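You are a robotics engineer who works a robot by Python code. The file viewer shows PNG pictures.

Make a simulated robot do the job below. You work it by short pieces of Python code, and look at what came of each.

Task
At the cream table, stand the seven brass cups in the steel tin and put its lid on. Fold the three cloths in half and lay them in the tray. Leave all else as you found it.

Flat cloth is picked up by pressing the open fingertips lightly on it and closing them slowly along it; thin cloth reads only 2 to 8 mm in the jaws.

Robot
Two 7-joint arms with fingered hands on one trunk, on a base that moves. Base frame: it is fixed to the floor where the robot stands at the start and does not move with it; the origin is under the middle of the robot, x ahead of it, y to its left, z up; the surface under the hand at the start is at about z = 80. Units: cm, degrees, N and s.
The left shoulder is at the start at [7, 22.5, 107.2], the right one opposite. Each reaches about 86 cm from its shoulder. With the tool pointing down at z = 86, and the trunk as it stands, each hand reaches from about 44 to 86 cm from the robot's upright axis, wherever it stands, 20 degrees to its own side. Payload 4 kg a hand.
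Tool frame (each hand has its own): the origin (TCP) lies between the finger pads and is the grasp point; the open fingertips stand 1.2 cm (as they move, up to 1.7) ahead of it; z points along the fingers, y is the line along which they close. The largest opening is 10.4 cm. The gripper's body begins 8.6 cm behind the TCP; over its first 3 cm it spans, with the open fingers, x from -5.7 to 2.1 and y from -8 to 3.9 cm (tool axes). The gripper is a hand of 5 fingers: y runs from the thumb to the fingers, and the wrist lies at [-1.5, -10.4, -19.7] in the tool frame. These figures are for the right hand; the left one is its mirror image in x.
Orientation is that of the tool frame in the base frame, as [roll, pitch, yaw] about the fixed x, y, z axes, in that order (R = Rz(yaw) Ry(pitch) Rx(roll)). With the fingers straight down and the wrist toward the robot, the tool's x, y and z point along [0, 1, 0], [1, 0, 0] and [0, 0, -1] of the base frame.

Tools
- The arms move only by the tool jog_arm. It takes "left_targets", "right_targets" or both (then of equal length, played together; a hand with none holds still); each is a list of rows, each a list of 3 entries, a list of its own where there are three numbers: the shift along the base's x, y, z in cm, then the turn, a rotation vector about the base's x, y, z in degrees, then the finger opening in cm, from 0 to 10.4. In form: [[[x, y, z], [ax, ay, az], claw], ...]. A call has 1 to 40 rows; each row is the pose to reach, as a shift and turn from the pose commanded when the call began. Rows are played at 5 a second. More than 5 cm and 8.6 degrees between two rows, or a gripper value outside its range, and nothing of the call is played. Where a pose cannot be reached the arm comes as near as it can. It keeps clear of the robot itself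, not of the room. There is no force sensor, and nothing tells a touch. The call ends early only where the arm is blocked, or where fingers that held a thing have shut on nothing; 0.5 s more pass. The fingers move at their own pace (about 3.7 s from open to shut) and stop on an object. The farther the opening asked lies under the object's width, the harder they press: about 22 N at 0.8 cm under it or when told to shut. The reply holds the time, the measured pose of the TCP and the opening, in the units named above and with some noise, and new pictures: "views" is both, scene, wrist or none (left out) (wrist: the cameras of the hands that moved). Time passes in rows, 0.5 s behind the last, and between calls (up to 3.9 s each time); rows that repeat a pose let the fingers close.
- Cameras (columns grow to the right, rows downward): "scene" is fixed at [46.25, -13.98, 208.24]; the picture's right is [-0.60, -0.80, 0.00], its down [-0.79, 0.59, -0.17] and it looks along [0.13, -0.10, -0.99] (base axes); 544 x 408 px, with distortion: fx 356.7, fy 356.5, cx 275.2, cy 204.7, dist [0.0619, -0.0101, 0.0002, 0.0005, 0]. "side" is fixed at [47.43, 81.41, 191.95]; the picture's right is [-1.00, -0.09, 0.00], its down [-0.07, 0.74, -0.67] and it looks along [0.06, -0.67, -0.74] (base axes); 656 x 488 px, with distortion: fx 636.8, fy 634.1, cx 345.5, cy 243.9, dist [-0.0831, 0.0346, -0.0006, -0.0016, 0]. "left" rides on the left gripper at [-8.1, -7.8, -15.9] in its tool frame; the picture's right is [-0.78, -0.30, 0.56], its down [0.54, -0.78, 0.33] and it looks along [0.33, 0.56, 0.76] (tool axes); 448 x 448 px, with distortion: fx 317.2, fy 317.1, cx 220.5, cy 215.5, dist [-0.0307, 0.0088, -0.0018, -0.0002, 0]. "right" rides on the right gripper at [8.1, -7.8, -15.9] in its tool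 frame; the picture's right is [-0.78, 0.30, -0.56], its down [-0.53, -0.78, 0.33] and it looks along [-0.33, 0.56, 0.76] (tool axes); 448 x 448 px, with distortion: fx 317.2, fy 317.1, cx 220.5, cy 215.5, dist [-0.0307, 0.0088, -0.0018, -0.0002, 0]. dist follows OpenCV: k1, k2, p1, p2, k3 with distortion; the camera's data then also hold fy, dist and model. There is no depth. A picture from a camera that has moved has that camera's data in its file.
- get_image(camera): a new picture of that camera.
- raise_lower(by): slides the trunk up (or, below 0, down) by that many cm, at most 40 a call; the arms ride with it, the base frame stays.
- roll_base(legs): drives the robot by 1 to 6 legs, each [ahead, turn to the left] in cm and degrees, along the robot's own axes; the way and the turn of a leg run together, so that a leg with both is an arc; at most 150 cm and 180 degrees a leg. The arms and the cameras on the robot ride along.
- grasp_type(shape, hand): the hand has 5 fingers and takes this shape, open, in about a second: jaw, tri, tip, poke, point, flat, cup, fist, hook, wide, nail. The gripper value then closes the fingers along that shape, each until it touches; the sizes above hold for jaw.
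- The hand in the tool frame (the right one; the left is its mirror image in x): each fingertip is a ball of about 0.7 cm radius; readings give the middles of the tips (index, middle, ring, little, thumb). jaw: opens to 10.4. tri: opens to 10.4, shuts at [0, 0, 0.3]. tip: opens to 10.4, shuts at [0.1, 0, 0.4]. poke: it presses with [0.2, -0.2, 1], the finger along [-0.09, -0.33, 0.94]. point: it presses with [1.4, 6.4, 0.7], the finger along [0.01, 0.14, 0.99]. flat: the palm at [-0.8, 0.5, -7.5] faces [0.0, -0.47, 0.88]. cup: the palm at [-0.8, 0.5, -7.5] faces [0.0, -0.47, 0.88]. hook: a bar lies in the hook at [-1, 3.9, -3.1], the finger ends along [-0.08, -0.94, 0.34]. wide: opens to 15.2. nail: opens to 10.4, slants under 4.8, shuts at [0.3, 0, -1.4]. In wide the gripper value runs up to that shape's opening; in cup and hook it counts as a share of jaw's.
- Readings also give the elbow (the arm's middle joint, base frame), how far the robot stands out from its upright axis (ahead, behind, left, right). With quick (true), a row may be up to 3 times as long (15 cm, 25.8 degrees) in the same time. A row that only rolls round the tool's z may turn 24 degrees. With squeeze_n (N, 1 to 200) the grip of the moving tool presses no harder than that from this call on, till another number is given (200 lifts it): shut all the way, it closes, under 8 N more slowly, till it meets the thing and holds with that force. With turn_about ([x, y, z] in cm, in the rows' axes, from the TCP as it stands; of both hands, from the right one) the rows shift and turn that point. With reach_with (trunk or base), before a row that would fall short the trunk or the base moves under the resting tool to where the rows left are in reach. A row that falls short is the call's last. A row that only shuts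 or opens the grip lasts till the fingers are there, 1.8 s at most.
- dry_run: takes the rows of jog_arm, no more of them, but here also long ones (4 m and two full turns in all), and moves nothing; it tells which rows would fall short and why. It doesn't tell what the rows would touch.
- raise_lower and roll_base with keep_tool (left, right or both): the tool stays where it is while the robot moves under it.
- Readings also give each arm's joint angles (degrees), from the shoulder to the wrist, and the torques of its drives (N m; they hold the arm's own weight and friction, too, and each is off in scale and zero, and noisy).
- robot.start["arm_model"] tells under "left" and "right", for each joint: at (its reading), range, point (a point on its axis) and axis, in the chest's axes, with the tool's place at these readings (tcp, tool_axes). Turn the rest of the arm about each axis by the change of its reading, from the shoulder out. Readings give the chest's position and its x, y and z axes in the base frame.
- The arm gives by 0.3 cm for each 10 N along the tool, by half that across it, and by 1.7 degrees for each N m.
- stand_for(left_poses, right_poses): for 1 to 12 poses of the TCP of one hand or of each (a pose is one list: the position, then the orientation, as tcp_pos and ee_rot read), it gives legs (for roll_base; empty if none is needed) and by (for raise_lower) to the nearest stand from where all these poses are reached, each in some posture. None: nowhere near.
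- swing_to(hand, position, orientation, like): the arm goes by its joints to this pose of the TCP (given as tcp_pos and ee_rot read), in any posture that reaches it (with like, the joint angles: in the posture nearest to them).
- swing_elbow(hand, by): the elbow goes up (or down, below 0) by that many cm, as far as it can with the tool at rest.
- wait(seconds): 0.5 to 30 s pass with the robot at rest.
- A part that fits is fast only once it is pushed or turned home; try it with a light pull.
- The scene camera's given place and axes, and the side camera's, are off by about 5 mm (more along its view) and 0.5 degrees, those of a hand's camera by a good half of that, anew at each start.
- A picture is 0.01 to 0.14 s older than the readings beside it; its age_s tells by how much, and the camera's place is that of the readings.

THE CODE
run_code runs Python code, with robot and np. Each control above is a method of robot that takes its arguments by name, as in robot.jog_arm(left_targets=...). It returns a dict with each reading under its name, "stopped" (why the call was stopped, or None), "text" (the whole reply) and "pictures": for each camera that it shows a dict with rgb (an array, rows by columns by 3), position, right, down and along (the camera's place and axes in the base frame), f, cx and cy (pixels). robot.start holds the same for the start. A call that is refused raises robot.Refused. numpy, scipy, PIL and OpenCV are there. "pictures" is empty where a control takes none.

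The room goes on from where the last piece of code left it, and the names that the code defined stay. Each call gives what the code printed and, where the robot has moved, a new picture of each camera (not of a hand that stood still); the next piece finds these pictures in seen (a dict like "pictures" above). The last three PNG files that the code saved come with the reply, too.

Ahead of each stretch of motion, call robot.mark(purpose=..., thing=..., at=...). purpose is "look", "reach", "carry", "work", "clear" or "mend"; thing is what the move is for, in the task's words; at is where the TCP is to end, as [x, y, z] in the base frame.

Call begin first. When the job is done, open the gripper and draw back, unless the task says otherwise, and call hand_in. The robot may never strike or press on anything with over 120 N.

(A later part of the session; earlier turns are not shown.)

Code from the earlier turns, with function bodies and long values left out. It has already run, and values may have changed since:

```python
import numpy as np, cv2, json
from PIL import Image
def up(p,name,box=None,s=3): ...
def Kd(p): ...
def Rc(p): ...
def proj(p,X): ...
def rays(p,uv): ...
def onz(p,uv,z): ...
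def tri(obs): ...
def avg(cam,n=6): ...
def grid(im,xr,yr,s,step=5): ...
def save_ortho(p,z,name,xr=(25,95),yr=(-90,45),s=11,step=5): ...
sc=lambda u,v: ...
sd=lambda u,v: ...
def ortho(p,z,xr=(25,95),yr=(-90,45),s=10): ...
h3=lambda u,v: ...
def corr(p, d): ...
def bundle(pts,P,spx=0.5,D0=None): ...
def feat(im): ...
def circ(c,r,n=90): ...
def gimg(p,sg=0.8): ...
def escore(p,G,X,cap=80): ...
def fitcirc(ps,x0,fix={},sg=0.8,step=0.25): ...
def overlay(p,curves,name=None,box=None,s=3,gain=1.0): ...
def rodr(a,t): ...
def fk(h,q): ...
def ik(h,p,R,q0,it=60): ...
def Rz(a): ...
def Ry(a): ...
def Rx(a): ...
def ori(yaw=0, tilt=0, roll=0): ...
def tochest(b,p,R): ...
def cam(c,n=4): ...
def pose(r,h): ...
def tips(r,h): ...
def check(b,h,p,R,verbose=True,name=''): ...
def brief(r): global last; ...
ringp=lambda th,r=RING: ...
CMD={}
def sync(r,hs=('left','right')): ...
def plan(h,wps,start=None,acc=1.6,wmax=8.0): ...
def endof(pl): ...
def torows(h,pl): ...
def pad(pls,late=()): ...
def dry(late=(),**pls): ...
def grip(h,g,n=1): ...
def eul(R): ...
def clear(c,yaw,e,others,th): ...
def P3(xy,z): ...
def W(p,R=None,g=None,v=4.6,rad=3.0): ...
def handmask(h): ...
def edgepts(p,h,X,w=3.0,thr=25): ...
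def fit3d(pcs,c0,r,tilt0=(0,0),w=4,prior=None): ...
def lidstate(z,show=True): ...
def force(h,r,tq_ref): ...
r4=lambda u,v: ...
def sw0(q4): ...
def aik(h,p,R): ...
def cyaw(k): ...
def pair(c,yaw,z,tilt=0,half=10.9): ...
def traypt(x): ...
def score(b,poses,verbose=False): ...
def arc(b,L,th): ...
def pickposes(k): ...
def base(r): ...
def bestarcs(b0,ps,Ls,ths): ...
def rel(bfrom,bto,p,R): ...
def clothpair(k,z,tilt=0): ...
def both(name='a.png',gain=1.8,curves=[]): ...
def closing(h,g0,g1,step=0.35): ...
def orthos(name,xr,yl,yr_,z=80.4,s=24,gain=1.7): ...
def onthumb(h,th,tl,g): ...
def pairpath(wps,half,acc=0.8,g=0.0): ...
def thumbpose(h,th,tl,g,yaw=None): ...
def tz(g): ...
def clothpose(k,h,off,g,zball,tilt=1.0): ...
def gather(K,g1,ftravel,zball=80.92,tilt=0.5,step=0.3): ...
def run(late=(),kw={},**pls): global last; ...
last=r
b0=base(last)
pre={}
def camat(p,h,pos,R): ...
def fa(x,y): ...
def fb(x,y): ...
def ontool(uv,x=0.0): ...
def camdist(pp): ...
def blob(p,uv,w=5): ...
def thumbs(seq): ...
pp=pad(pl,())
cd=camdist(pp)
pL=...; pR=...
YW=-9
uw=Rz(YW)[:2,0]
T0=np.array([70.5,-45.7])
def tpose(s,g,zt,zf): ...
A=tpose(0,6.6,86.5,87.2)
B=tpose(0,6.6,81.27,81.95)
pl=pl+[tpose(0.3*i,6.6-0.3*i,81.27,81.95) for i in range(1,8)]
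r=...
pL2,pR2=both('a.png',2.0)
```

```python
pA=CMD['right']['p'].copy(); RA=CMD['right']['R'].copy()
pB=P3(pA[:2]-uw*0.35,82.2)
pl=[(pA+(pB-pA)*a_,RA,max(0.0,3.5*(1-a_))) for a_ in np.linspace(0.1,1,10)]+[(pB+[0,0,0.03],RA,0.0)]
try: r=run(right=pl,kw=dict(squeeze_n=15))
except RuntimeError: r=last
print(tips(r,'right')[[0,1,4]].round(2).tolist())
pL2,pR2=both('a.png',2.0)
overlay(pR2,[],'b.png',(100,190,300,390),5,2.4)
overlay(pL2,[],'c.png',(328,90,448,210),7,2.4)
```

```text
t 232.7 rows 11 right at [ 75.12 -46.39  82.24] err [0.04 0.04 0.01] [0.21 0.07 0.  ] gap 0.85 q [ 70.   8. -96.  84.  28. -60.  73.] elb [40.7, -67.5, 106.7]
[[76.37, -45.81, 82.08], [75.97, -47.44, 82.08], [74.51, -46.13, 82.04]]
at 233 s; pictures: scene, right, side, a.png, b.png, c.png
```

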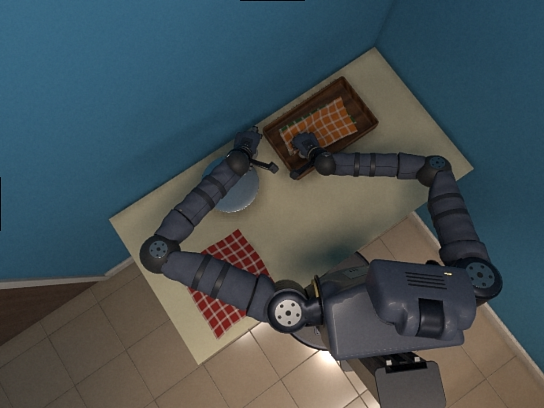

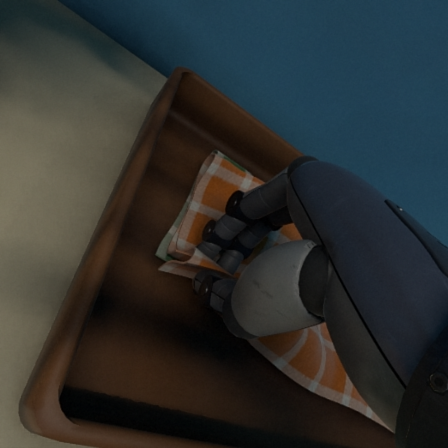

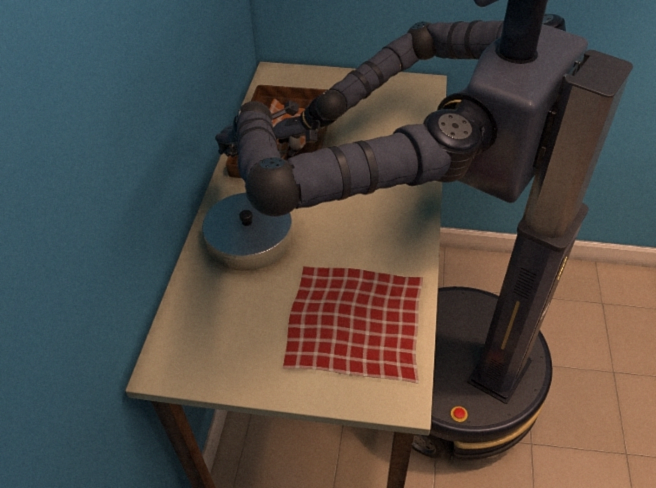

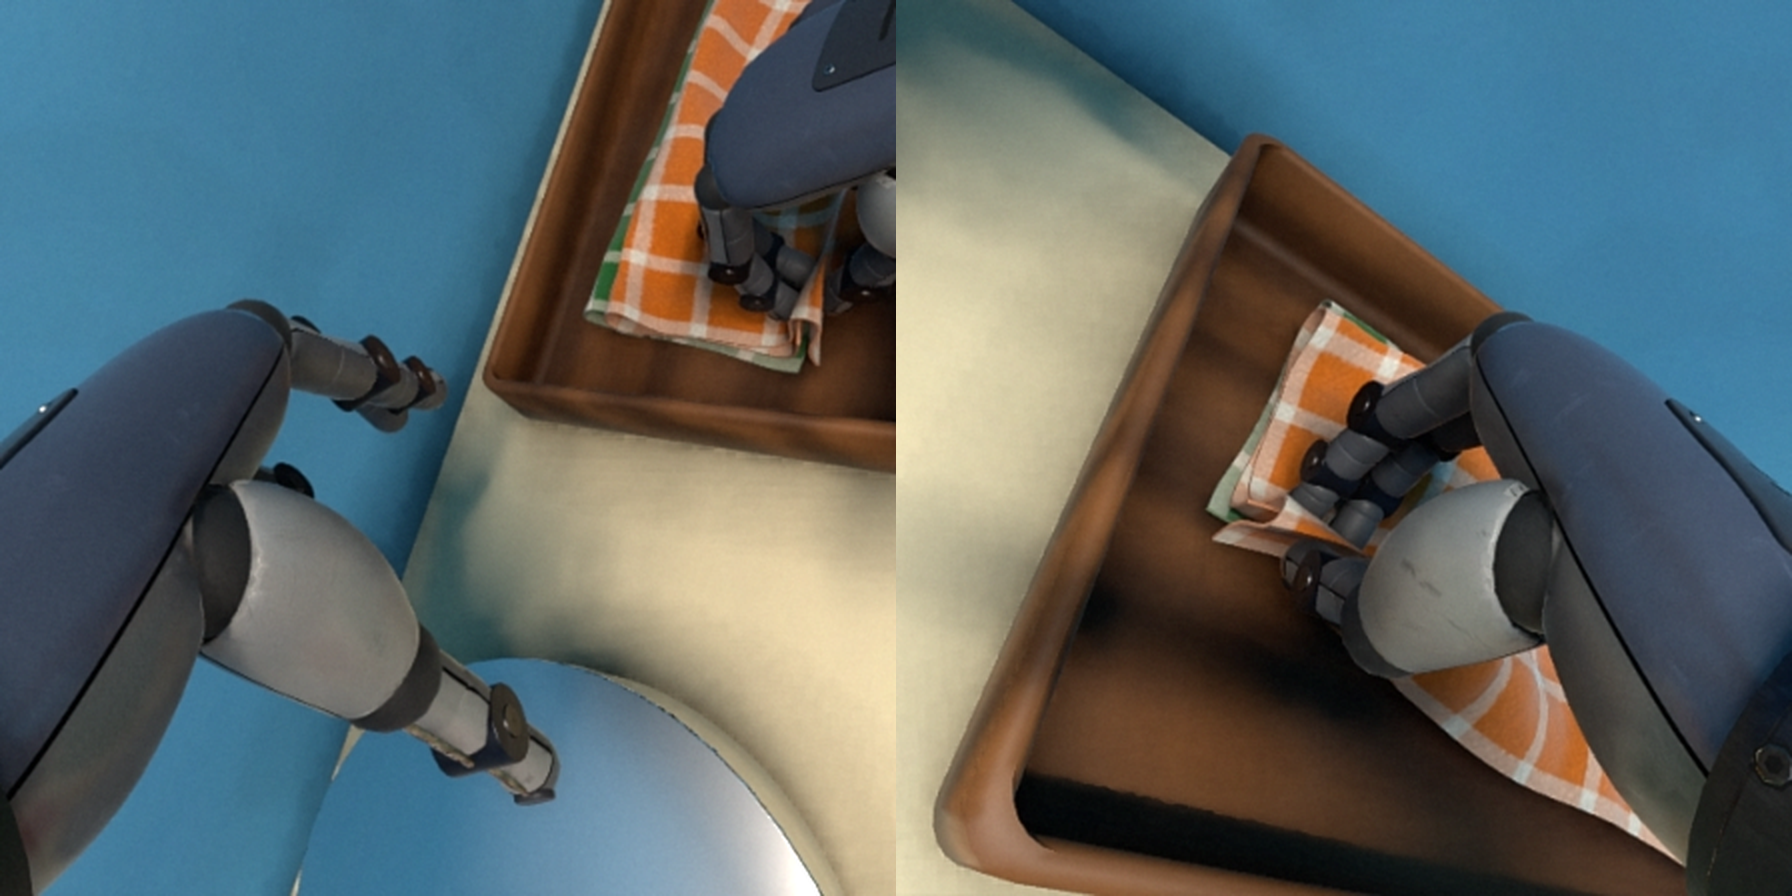

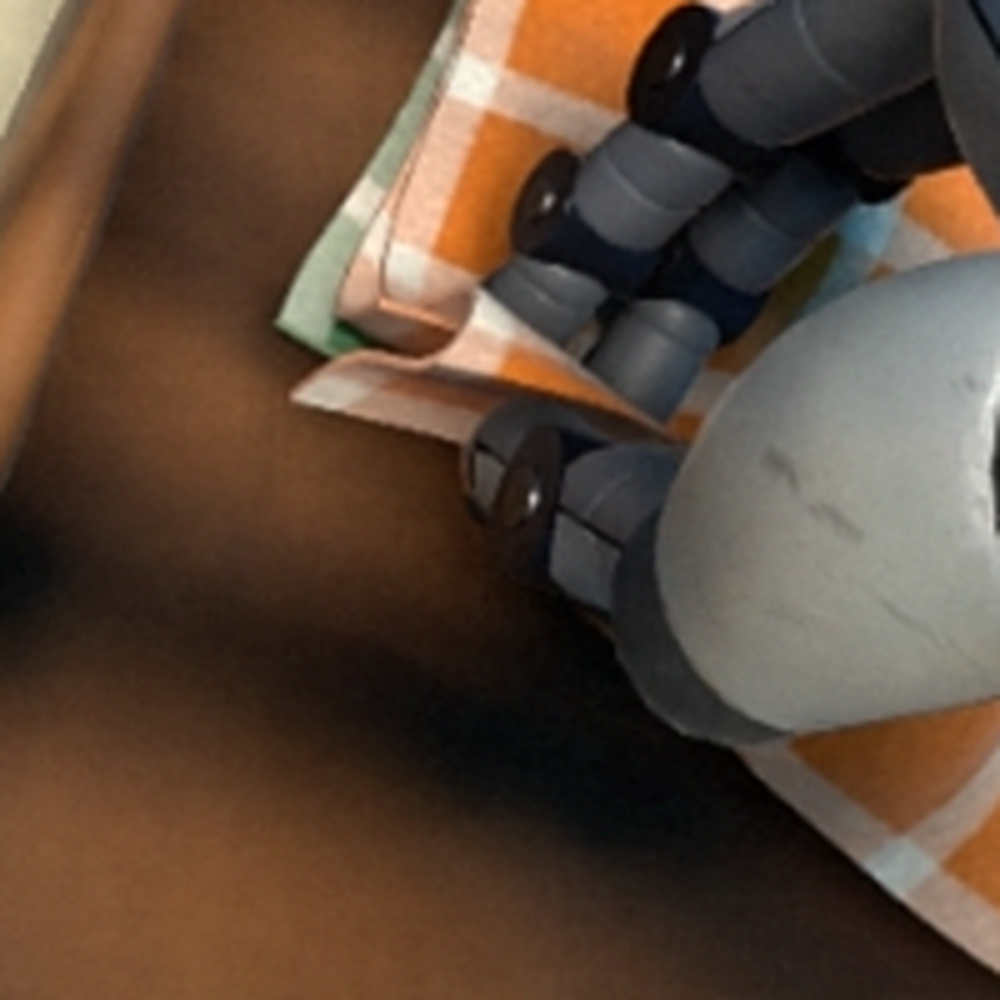

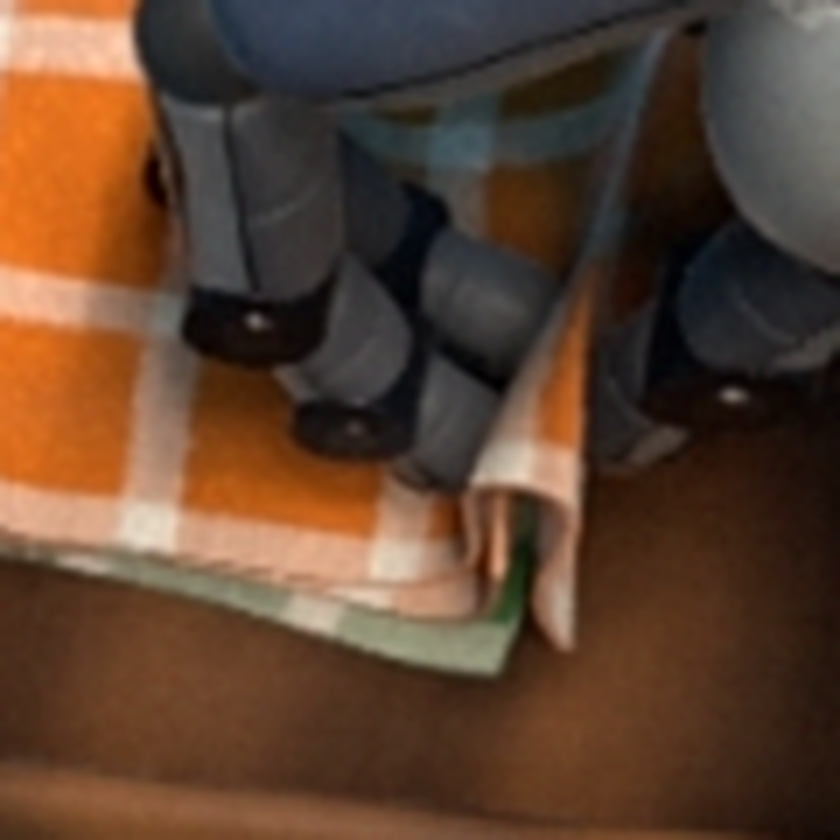

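```python
def tp2(x,g,zt,zf):
    s=(x-T0[0])/uw[0]; return tpose(s,g,zt,zf)
seq=[(74.3,0.3,81.7,82.0),(74.1,1.2,81.45,82.05),(73.7,1.7,81.42,82.2),(73.3,2.2,81.42,82.35),(73.0,2.7,81.42,82.5),(72.9,3.2,81.42,82.6)]+[(72.9,g,81.40,82.6+(g-3.2)*0.25) for g in np.arange(3.7,8.3,0.5)]
pl=[tp2(*s_) for s_ in seq]
print([np.round(q[0],2).tolist() for q in pl[:3]],CMD['right']['p'])
try: r=run(right=pl)
except RuntimeError: r=last
print(tips(r,'right')[[0,1,4]].round(2).tolist())
pL2,pR2=both('a.png',2.0)
overlay(pL2,[],'c.png',(278,60,448,210),6,2.4)
```

```text
[[75.06, -46.42, 82.15], [75.27, -46.46, 82.05], [75.1, -46.43, 82.11]] [ 75.08 -46.43  82.23]
t 236.4 rows 16 right at [ 77.39 -46.78  83.07] err [-0.01  0.01  0.14] [-0.09  0.07 -0.  ] gap 8.46 q [ 69.   8. -96.  83.  18. -58.  78.] elb [40.6, -67.2, 106.1]
[[82.23, -46.64, 83.95], [81.94, -48.4, 84.04], [72.13, -45.98, 81.38]]
at 236 s; pictures: scene, right, side, a.png, c.png
```

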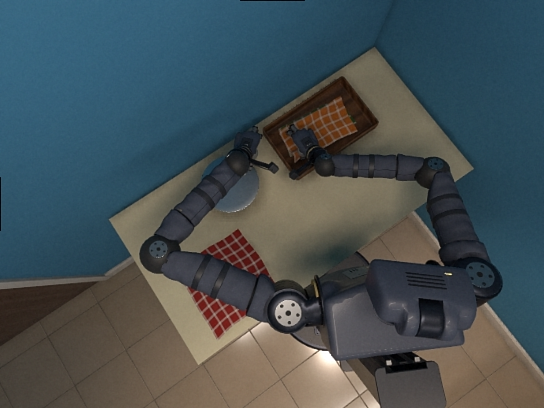

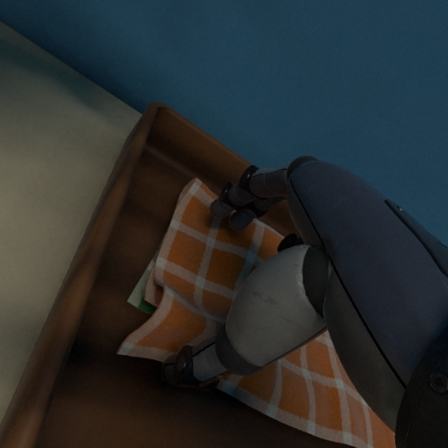

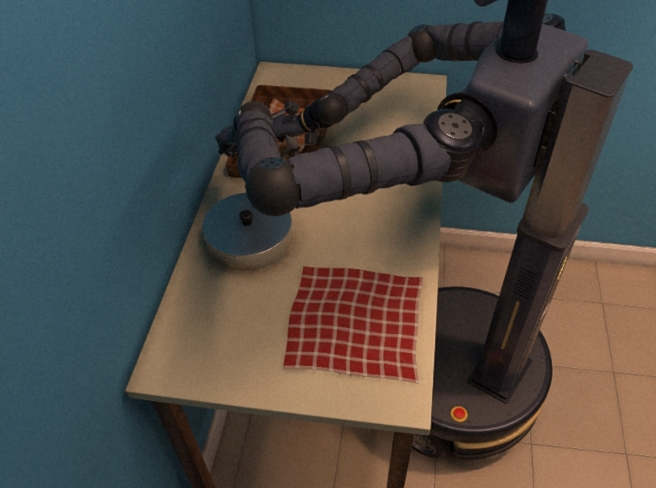

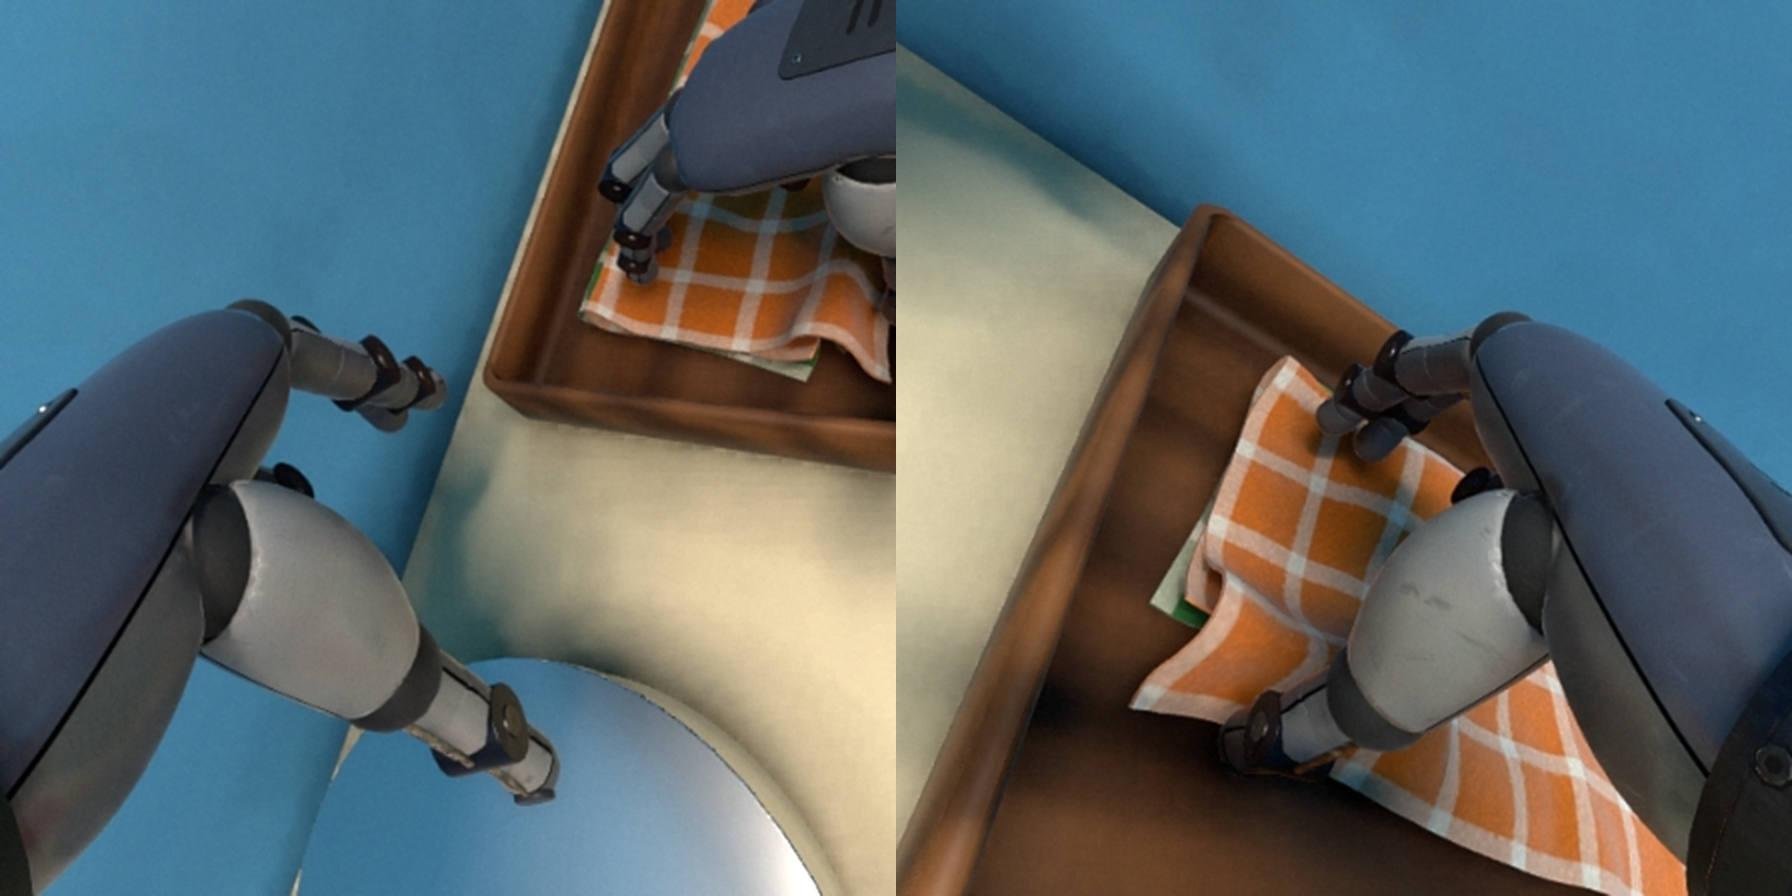

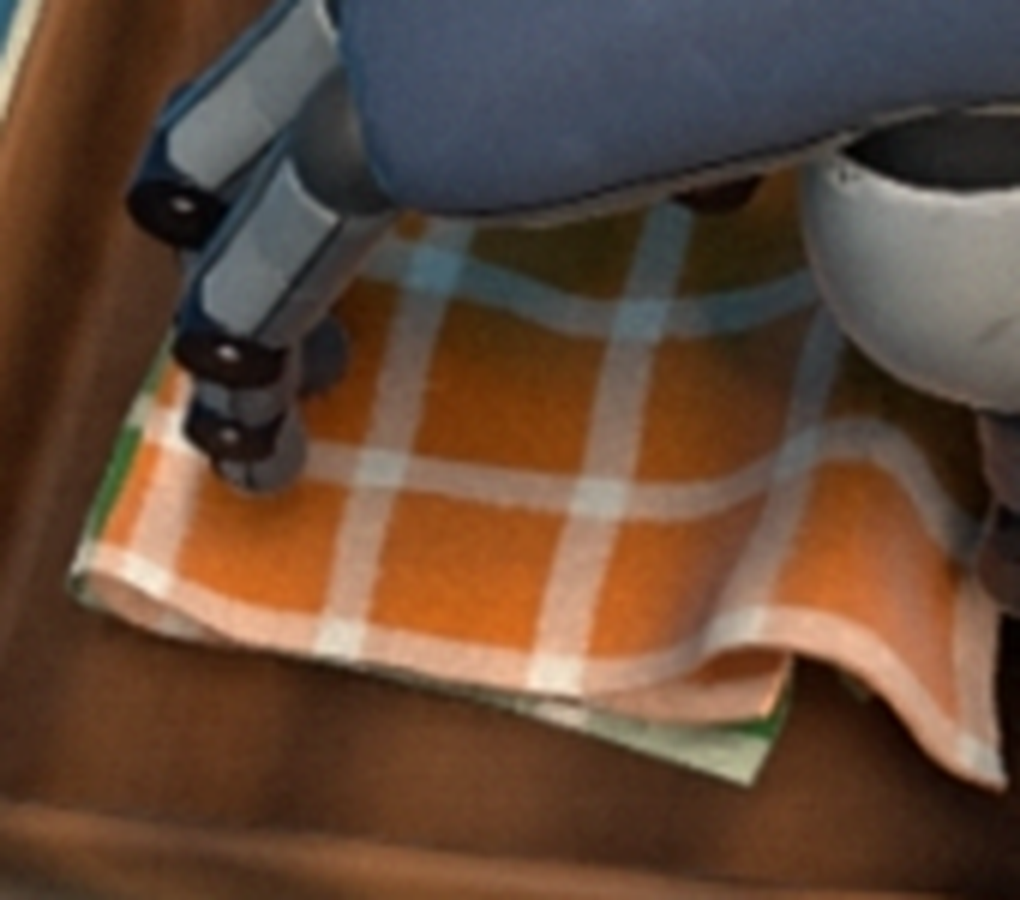

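```python
gs=np.arange(7.7,4.1,-0.5)
pl=[tp2(72.9-0.3*(i+1)/len(gs),g,81.48,np.interp(g,[4.2,5.5,8.2],[82.45,82.7,83.85])) for i,g in enumerate(gs)]
try: r=run(right=pl)
except RuntimeError: r=last
print(gs[-1],tips(r,'right')[[0,1,4]].round(2).tolist())
pL2=cam('left',3);pR2=cam('right',3)
overlay(pR2,[],'b.png',(80,190,300,410),4,2.4)
overlay(pL2,[],'c.png',(278,60,448,210),6,2.4)
```

```text
t 238.5 rows 8 right at [ 75.26 -46.42  82.28] err [-0.01  0.04  0.01] [ 0.1  -0.02 -0.1 ] gap 3.87 q [ 68.   9. -96.  85.  23. -60.  76.] elb [40.2, -67.7, 106.0]
4.2 [[78.09, -46.1, 82.42], [77.79, -47.8, 82.47], [72.86, -45.93, 81.49]]
at 239 s; pictures: scene, right, side, b.png, c.png
```

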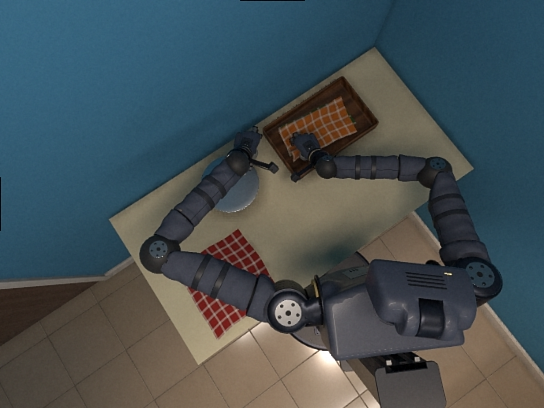

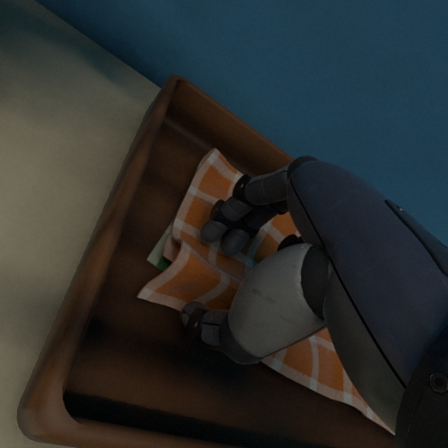

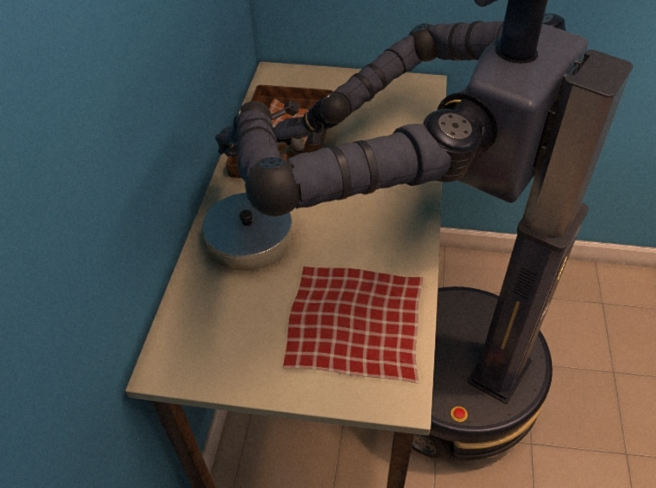

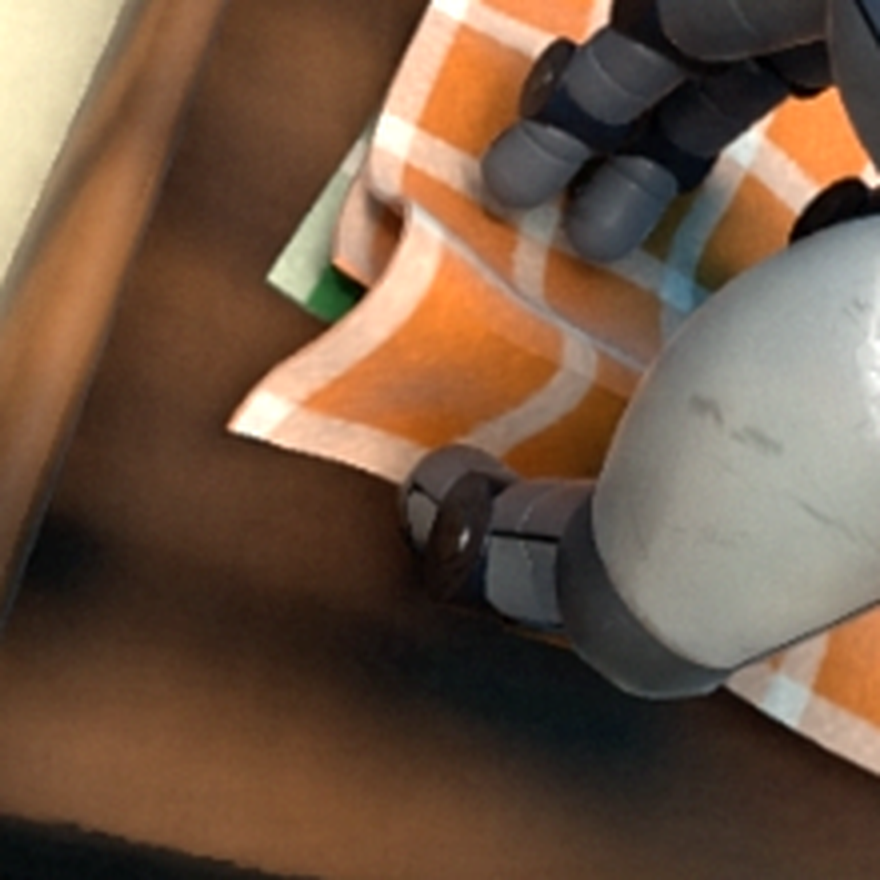

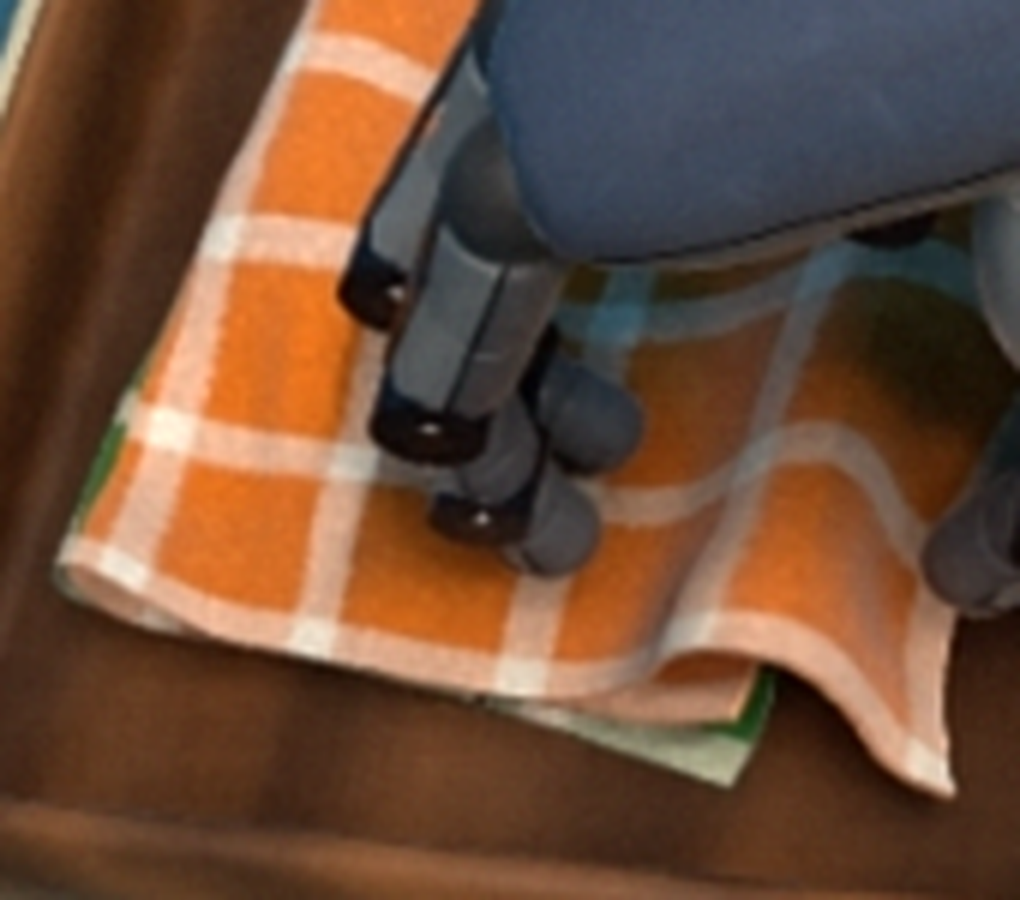

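```python
gs=list(np.arange(3.85,0,-0.35))+[0.0]
pl=[tp2(np.interp(g,[0,2.6,4.2],[72.9,72.55,72.55]),g,np.interp(g,[0,1.5,2.7,4.2],[82.1,81.97,81.5,81.48]),np.interp(g,[0,1.5,2.7,4.2],[82.35,82.5,82.5,82.45])) for g in gs]
try: r=run(right=pl)
except RuntimeError: r=last
print(tips(r,'right')[[0,1,4]].round(2).tolist())
pL2=cam('left',3);pR2=cam('right',3)
overlay(pR2,[],'b.png',(80,170,300,390),4,2.4)
overlay(pL2,[],'c.png',(278,60,448,210),6,2.4)
```

```text
t 241.3 rows 13 right at [ 73.54 -46.19  82.52] err [ 0.03 -0.01 -0.01] [-0.15  0.32  0.1 ] gap 0.9 q [ 68.  11. -97.  91.  18. -62.  79.] elb [39.41, -68.7, 105.8]
[[74.79, -45.57, 82.45], [74.45, -47.22, 82.51], [73.26, -46.0, 82.5]]
at 241 s; pictures: scene, right, side, b.png, c.png
```

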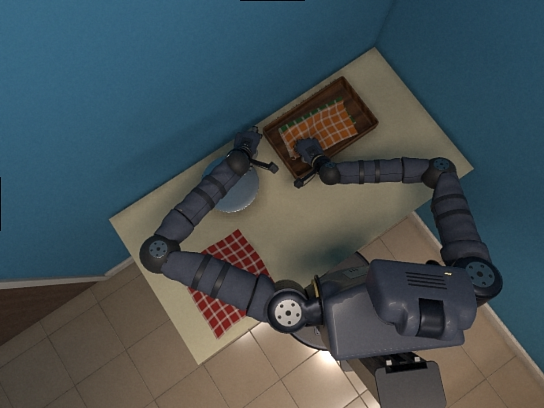

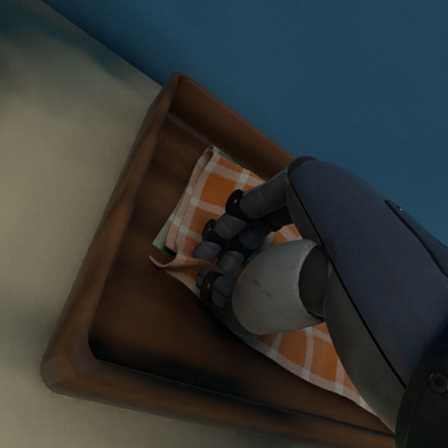

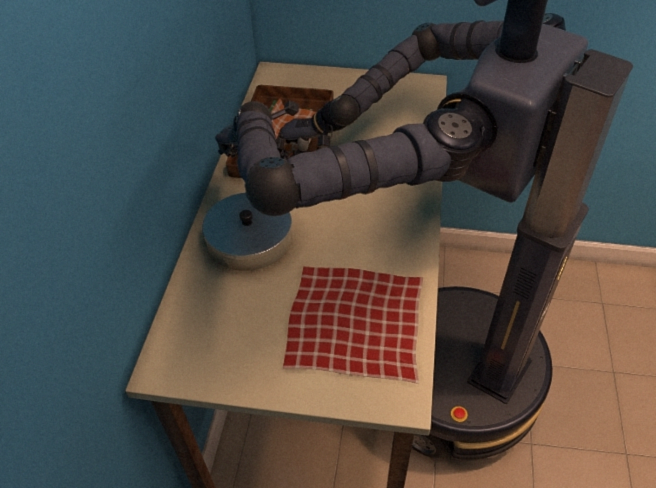

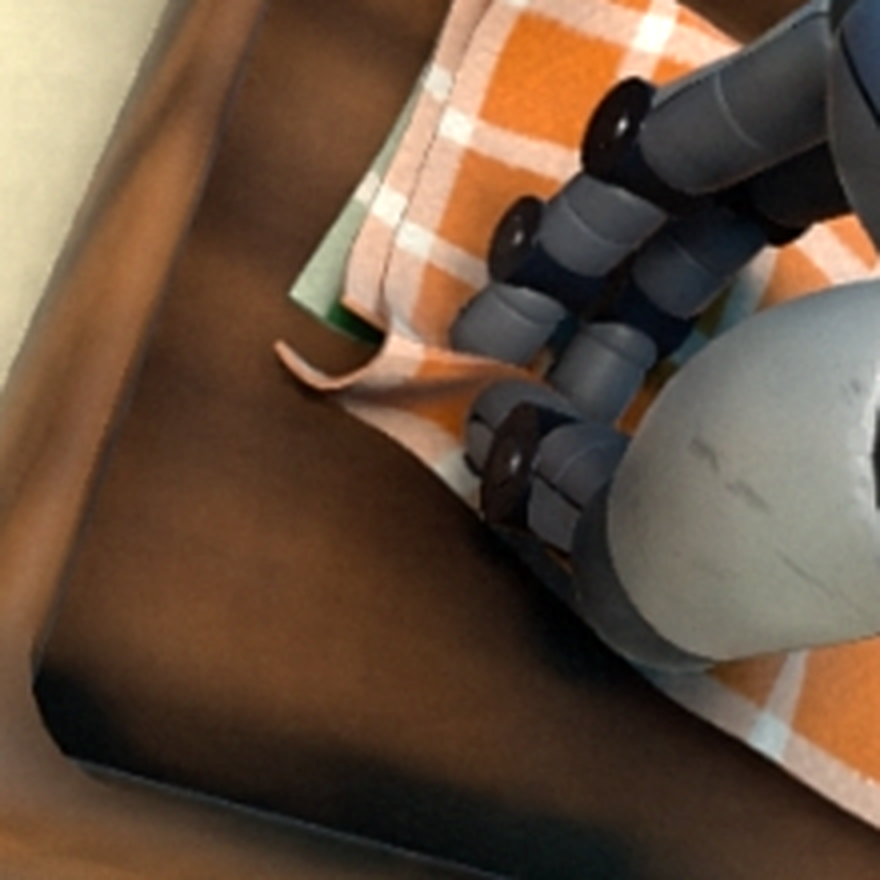

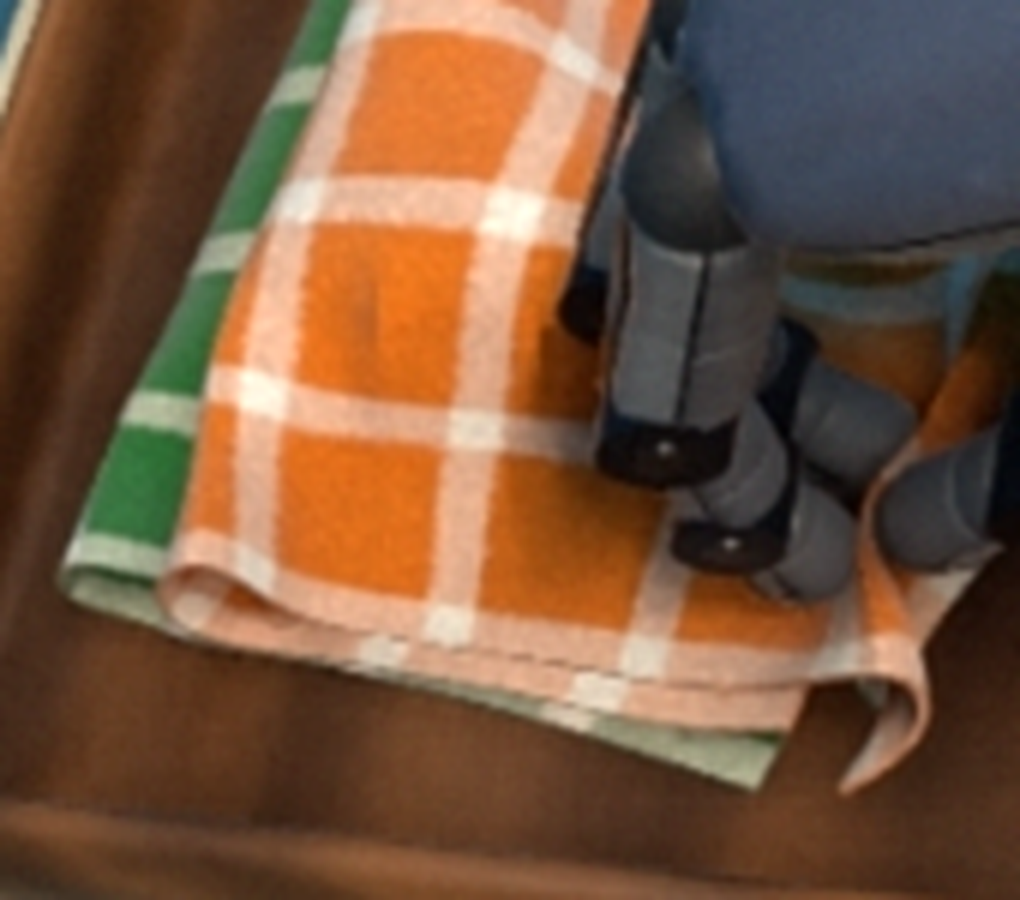

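```python
pA=CMD['right']['p'].copy(); RA=CMD['right']['R'].copy(); CMD['right']['g']=0.0
pl=plan('right',[W(pA+[0.4,0,2.5],RA,0,v=0.8,rad=1),W(pA+[2.0,-0.1,5.3],RA,0,v=0.9)],acc=0.4)
try: r=run(right=pl)
except RuntimeError: r=last
pL2,pR2=both('a.png',2.0)
overlay(pL2,[],'c.png',(278,40,448,210),6,2.4)
```

```text
t 243.4 rows 8 right at [ 75.51 -46.27  87.82] err [-0.    0.01 -0.01] [-0.14  0.42  0.1 ] gap 0.83 q [ 74.  10. -94.  90.  26. -65.  75.] elb [40.7, -68.7, 108.7]
at 243 s; pictures: scene, right, side, a.png, c.png
```

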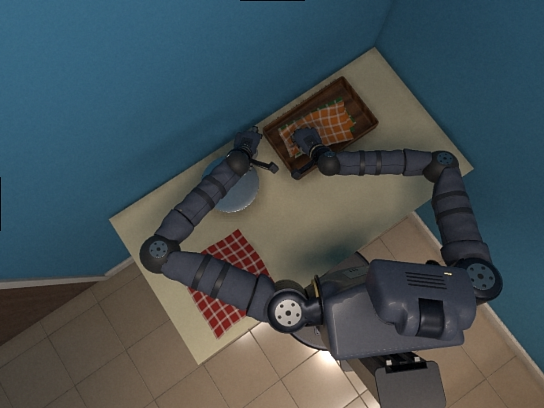

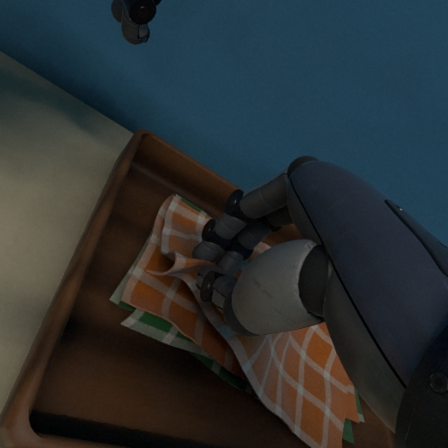

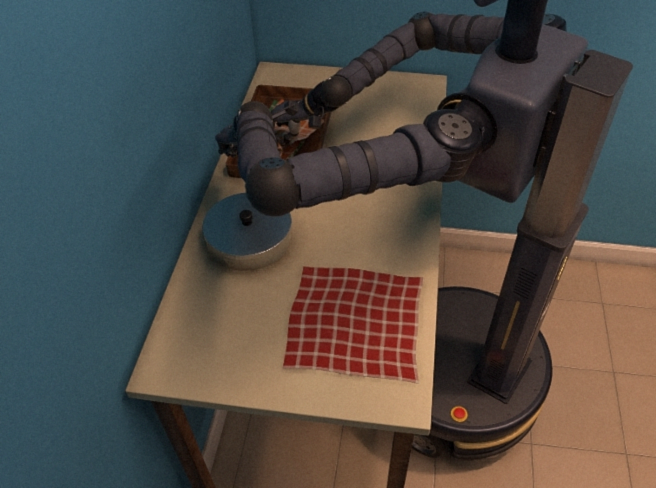

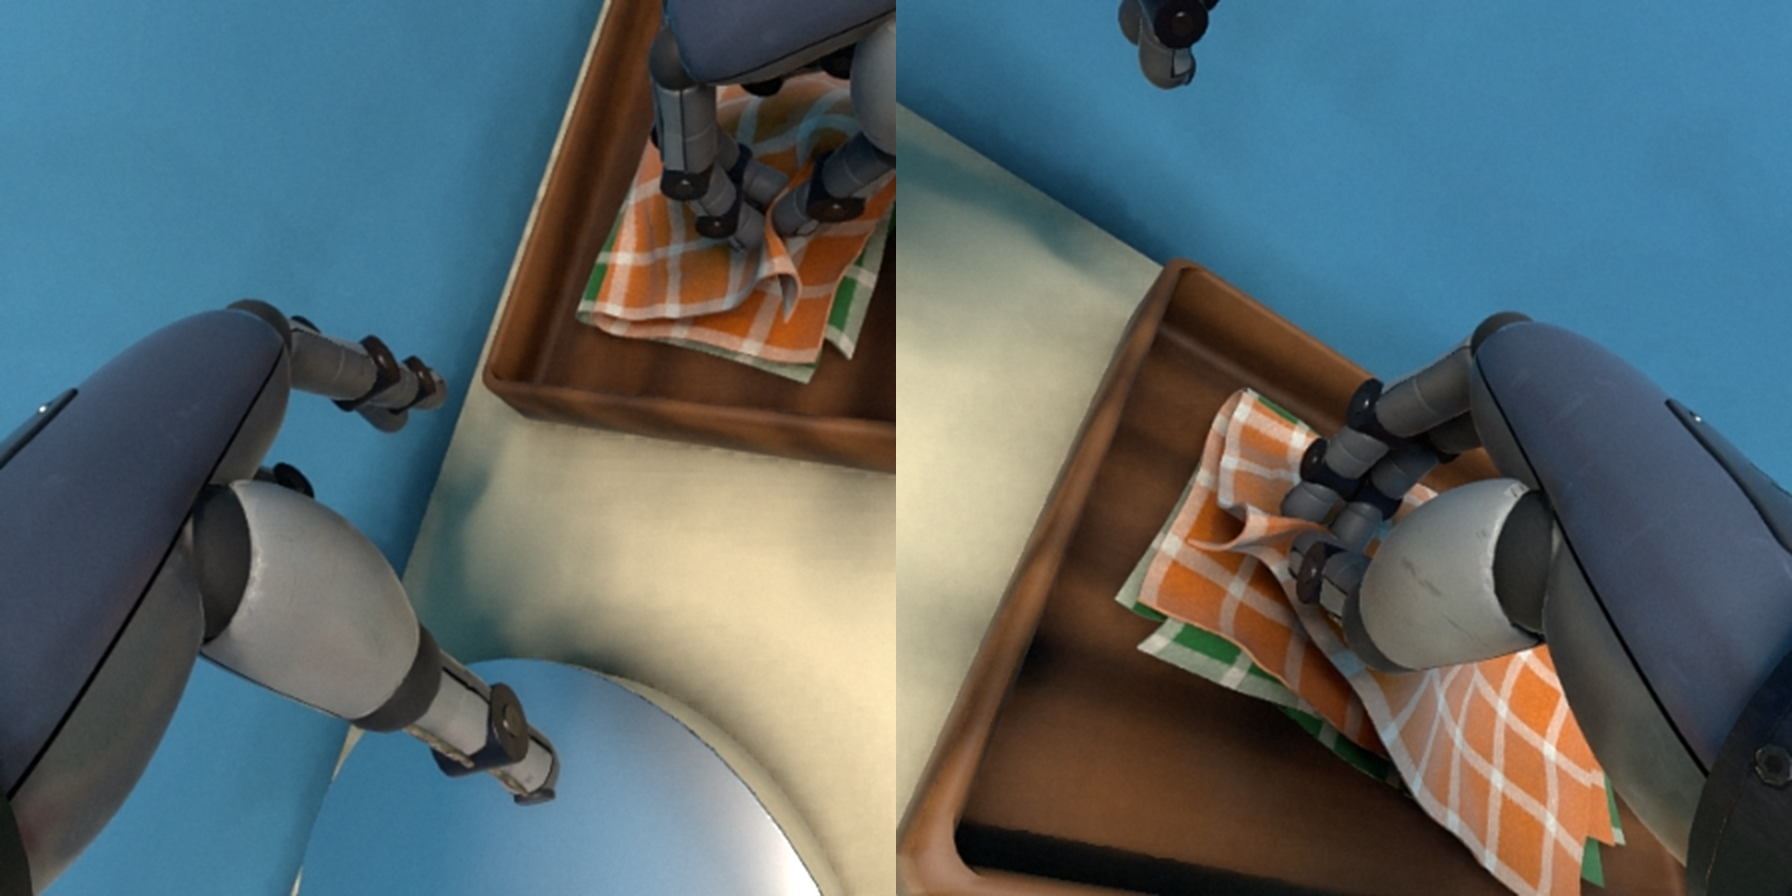

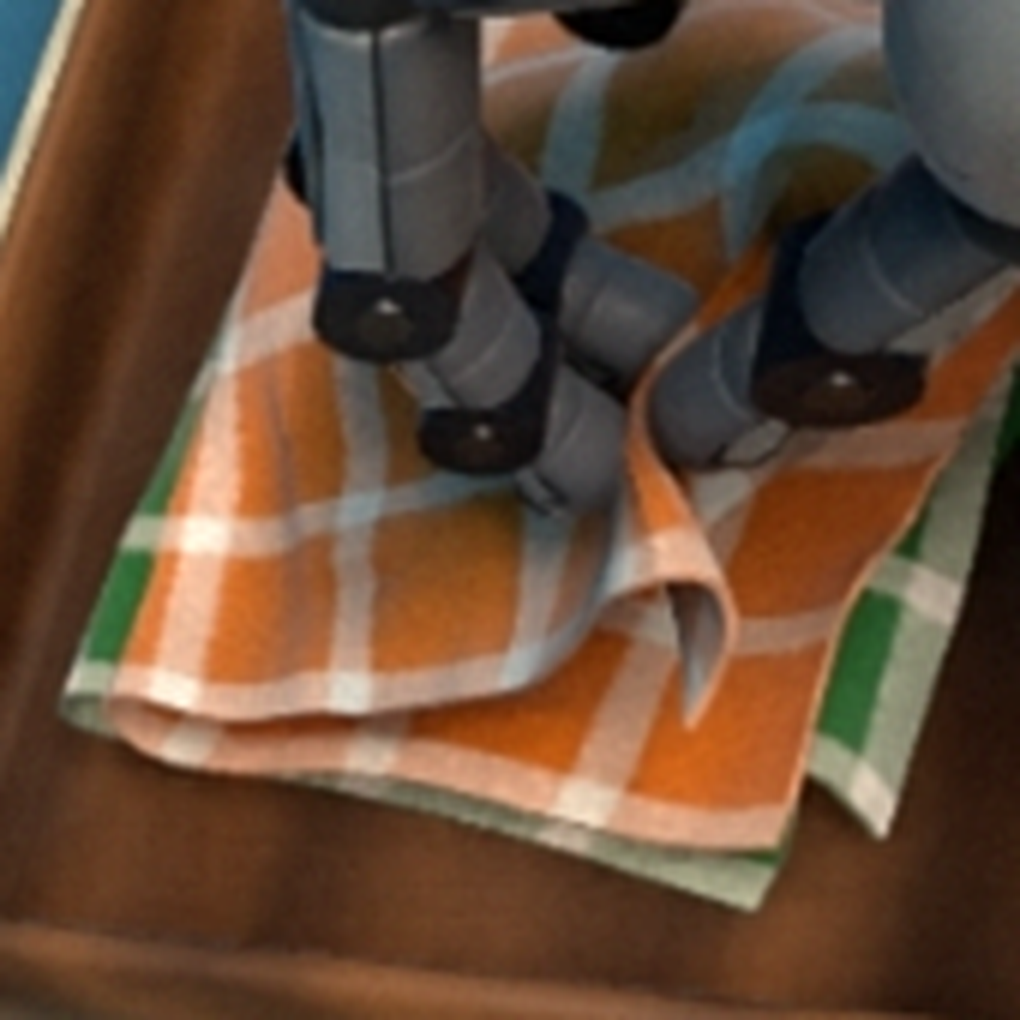

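```python
ps_=cam('scene',4)
a_=grid((ortho(pR2,81.1,(64,90),(-76,-38),22)*2.0).clip(0,255).astype(np.uint8),(64,90),(-76,-38),22,2)
b_=grid((ortho(ps_,81.3,(64,90),(-76,-38),22)*1.8).clip(0,255).astype(np.uint8),(64,90),(-76,-38),22,2)
Image.fromarray(np.vstack([a_,b_])).save('a.png')
def fc(x,y): return (278+x/6,40+y/6)
print('lower corner',tri([(pL2,fc(783,845)),(pR2,((1138-896)/2,600/2))]))
print('green low',tri([(pL2,fc(755,911)),(pR2,((1116-896)/2,601/2))]))
print('green top',tri([(pL2,fc(884,840)),(pR2,((1139-896)/2,648/2))]))
print('top corner',tri([(pL2,fc(692,730)),(pR2,((1188-896)/2,541/2))]))
print(tips(last,'right')[[0,1,4]])
```

```text
lower corner (array([ 74.67, -42.91,  82.42]), [array([-0.2, -0.5]), array([-0.7,  0.2])])
green low (array([ 75.19, -42.74,  80.61]), [array([-0.3, -0.8]), array([-1. ,  0.3])])
green top (array([ 73.75, -43.83,  80.84]), [array([-0.4, -1.2]), array([-1.5,  0.4])])
top corner (array([ 75.26, -42.73,  85.98]), [array([-0.2, -0.8]), array([-1. ,  0.2])])
[[ 76.7  -45.58  87.75]
 [ 76.3  -47.28  87.69]
 [ 75.23 -46.08  87.8 ]]
at 243 s; pictures: a.png
```

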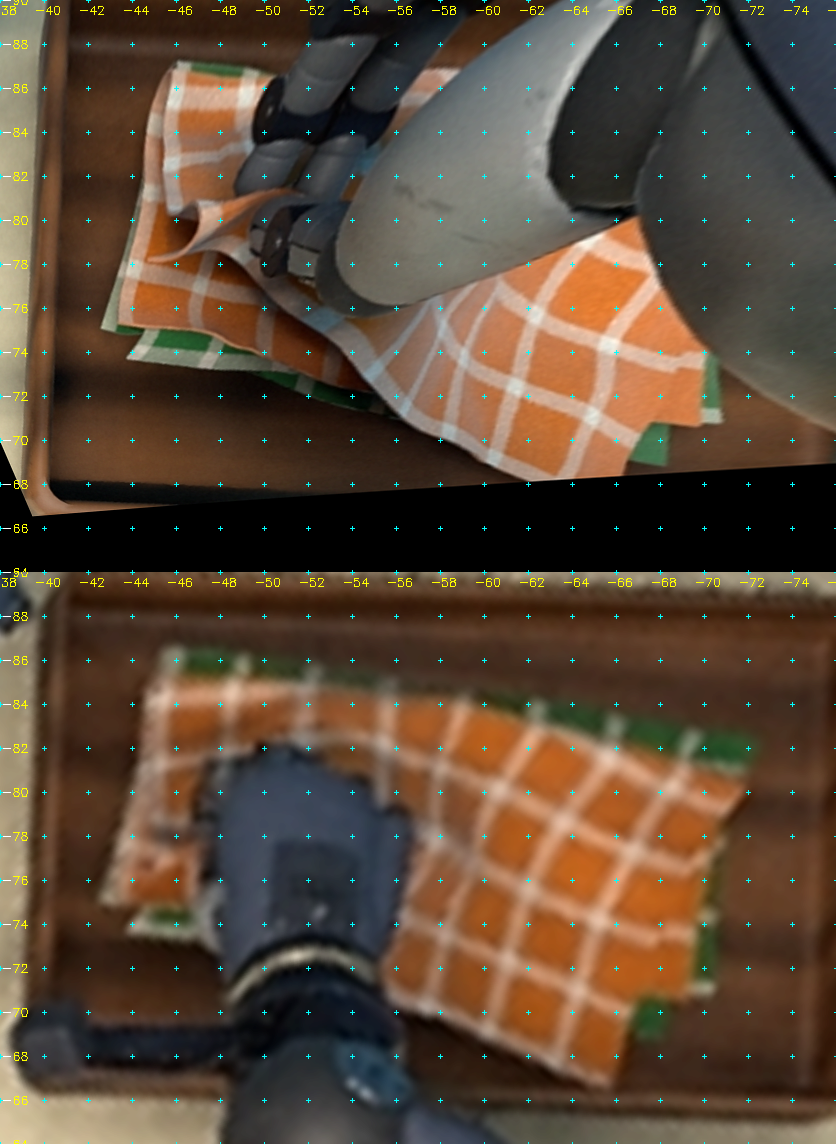

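```python
pl=plan('right',[W([79.9,-46.7,88.9],RA,0,v=1.1,rad=0.8),W([78.0,-46.5,86.2],RA,0,v=1.0,rad=1.0),W([77.8,-46.4,83.8],RA,0,v=0.8)],acc=0.4)
try: r=run(right=pl)
except RuntimeError: r=last
pL2,pR2=both('a.png',2.0)
overlay(pL2,[],'c.png',(278,40,448,210),6,2.4)
def tray2(pR_,name='b.png'):
    ps_=cam('scene',4)
    a_=grid((ortho(pR_,81.1,(64,90),(-76,-38),22)*2.0).clip(0,255).astype(np.uint8),(64,90),(-76,-38),22,2)
    b_=grid((ortho(ps_,81.3,(64,90),(-76,-38),22)*1.8).clip(0,255).astype(np.uint8),(64,90),(-76,-38),22,2)
    Image.fromarray(np.vstack([a_,b_])).save(name)
tray2(pR2)
```

```text
t 246.1 rows 11 right at [ 77.81 -46.4   83.74] err [ 0.01  0.   -0.06] [-0.02 -0.11 -0.  ] gap 0.62 q [ 70.   7. -95.  81.  22. -58.  75.] elb [41.2, -66.8, 106.5]
at 246 s; pictures: scene, right, side, a.png, c.png, b.png
```

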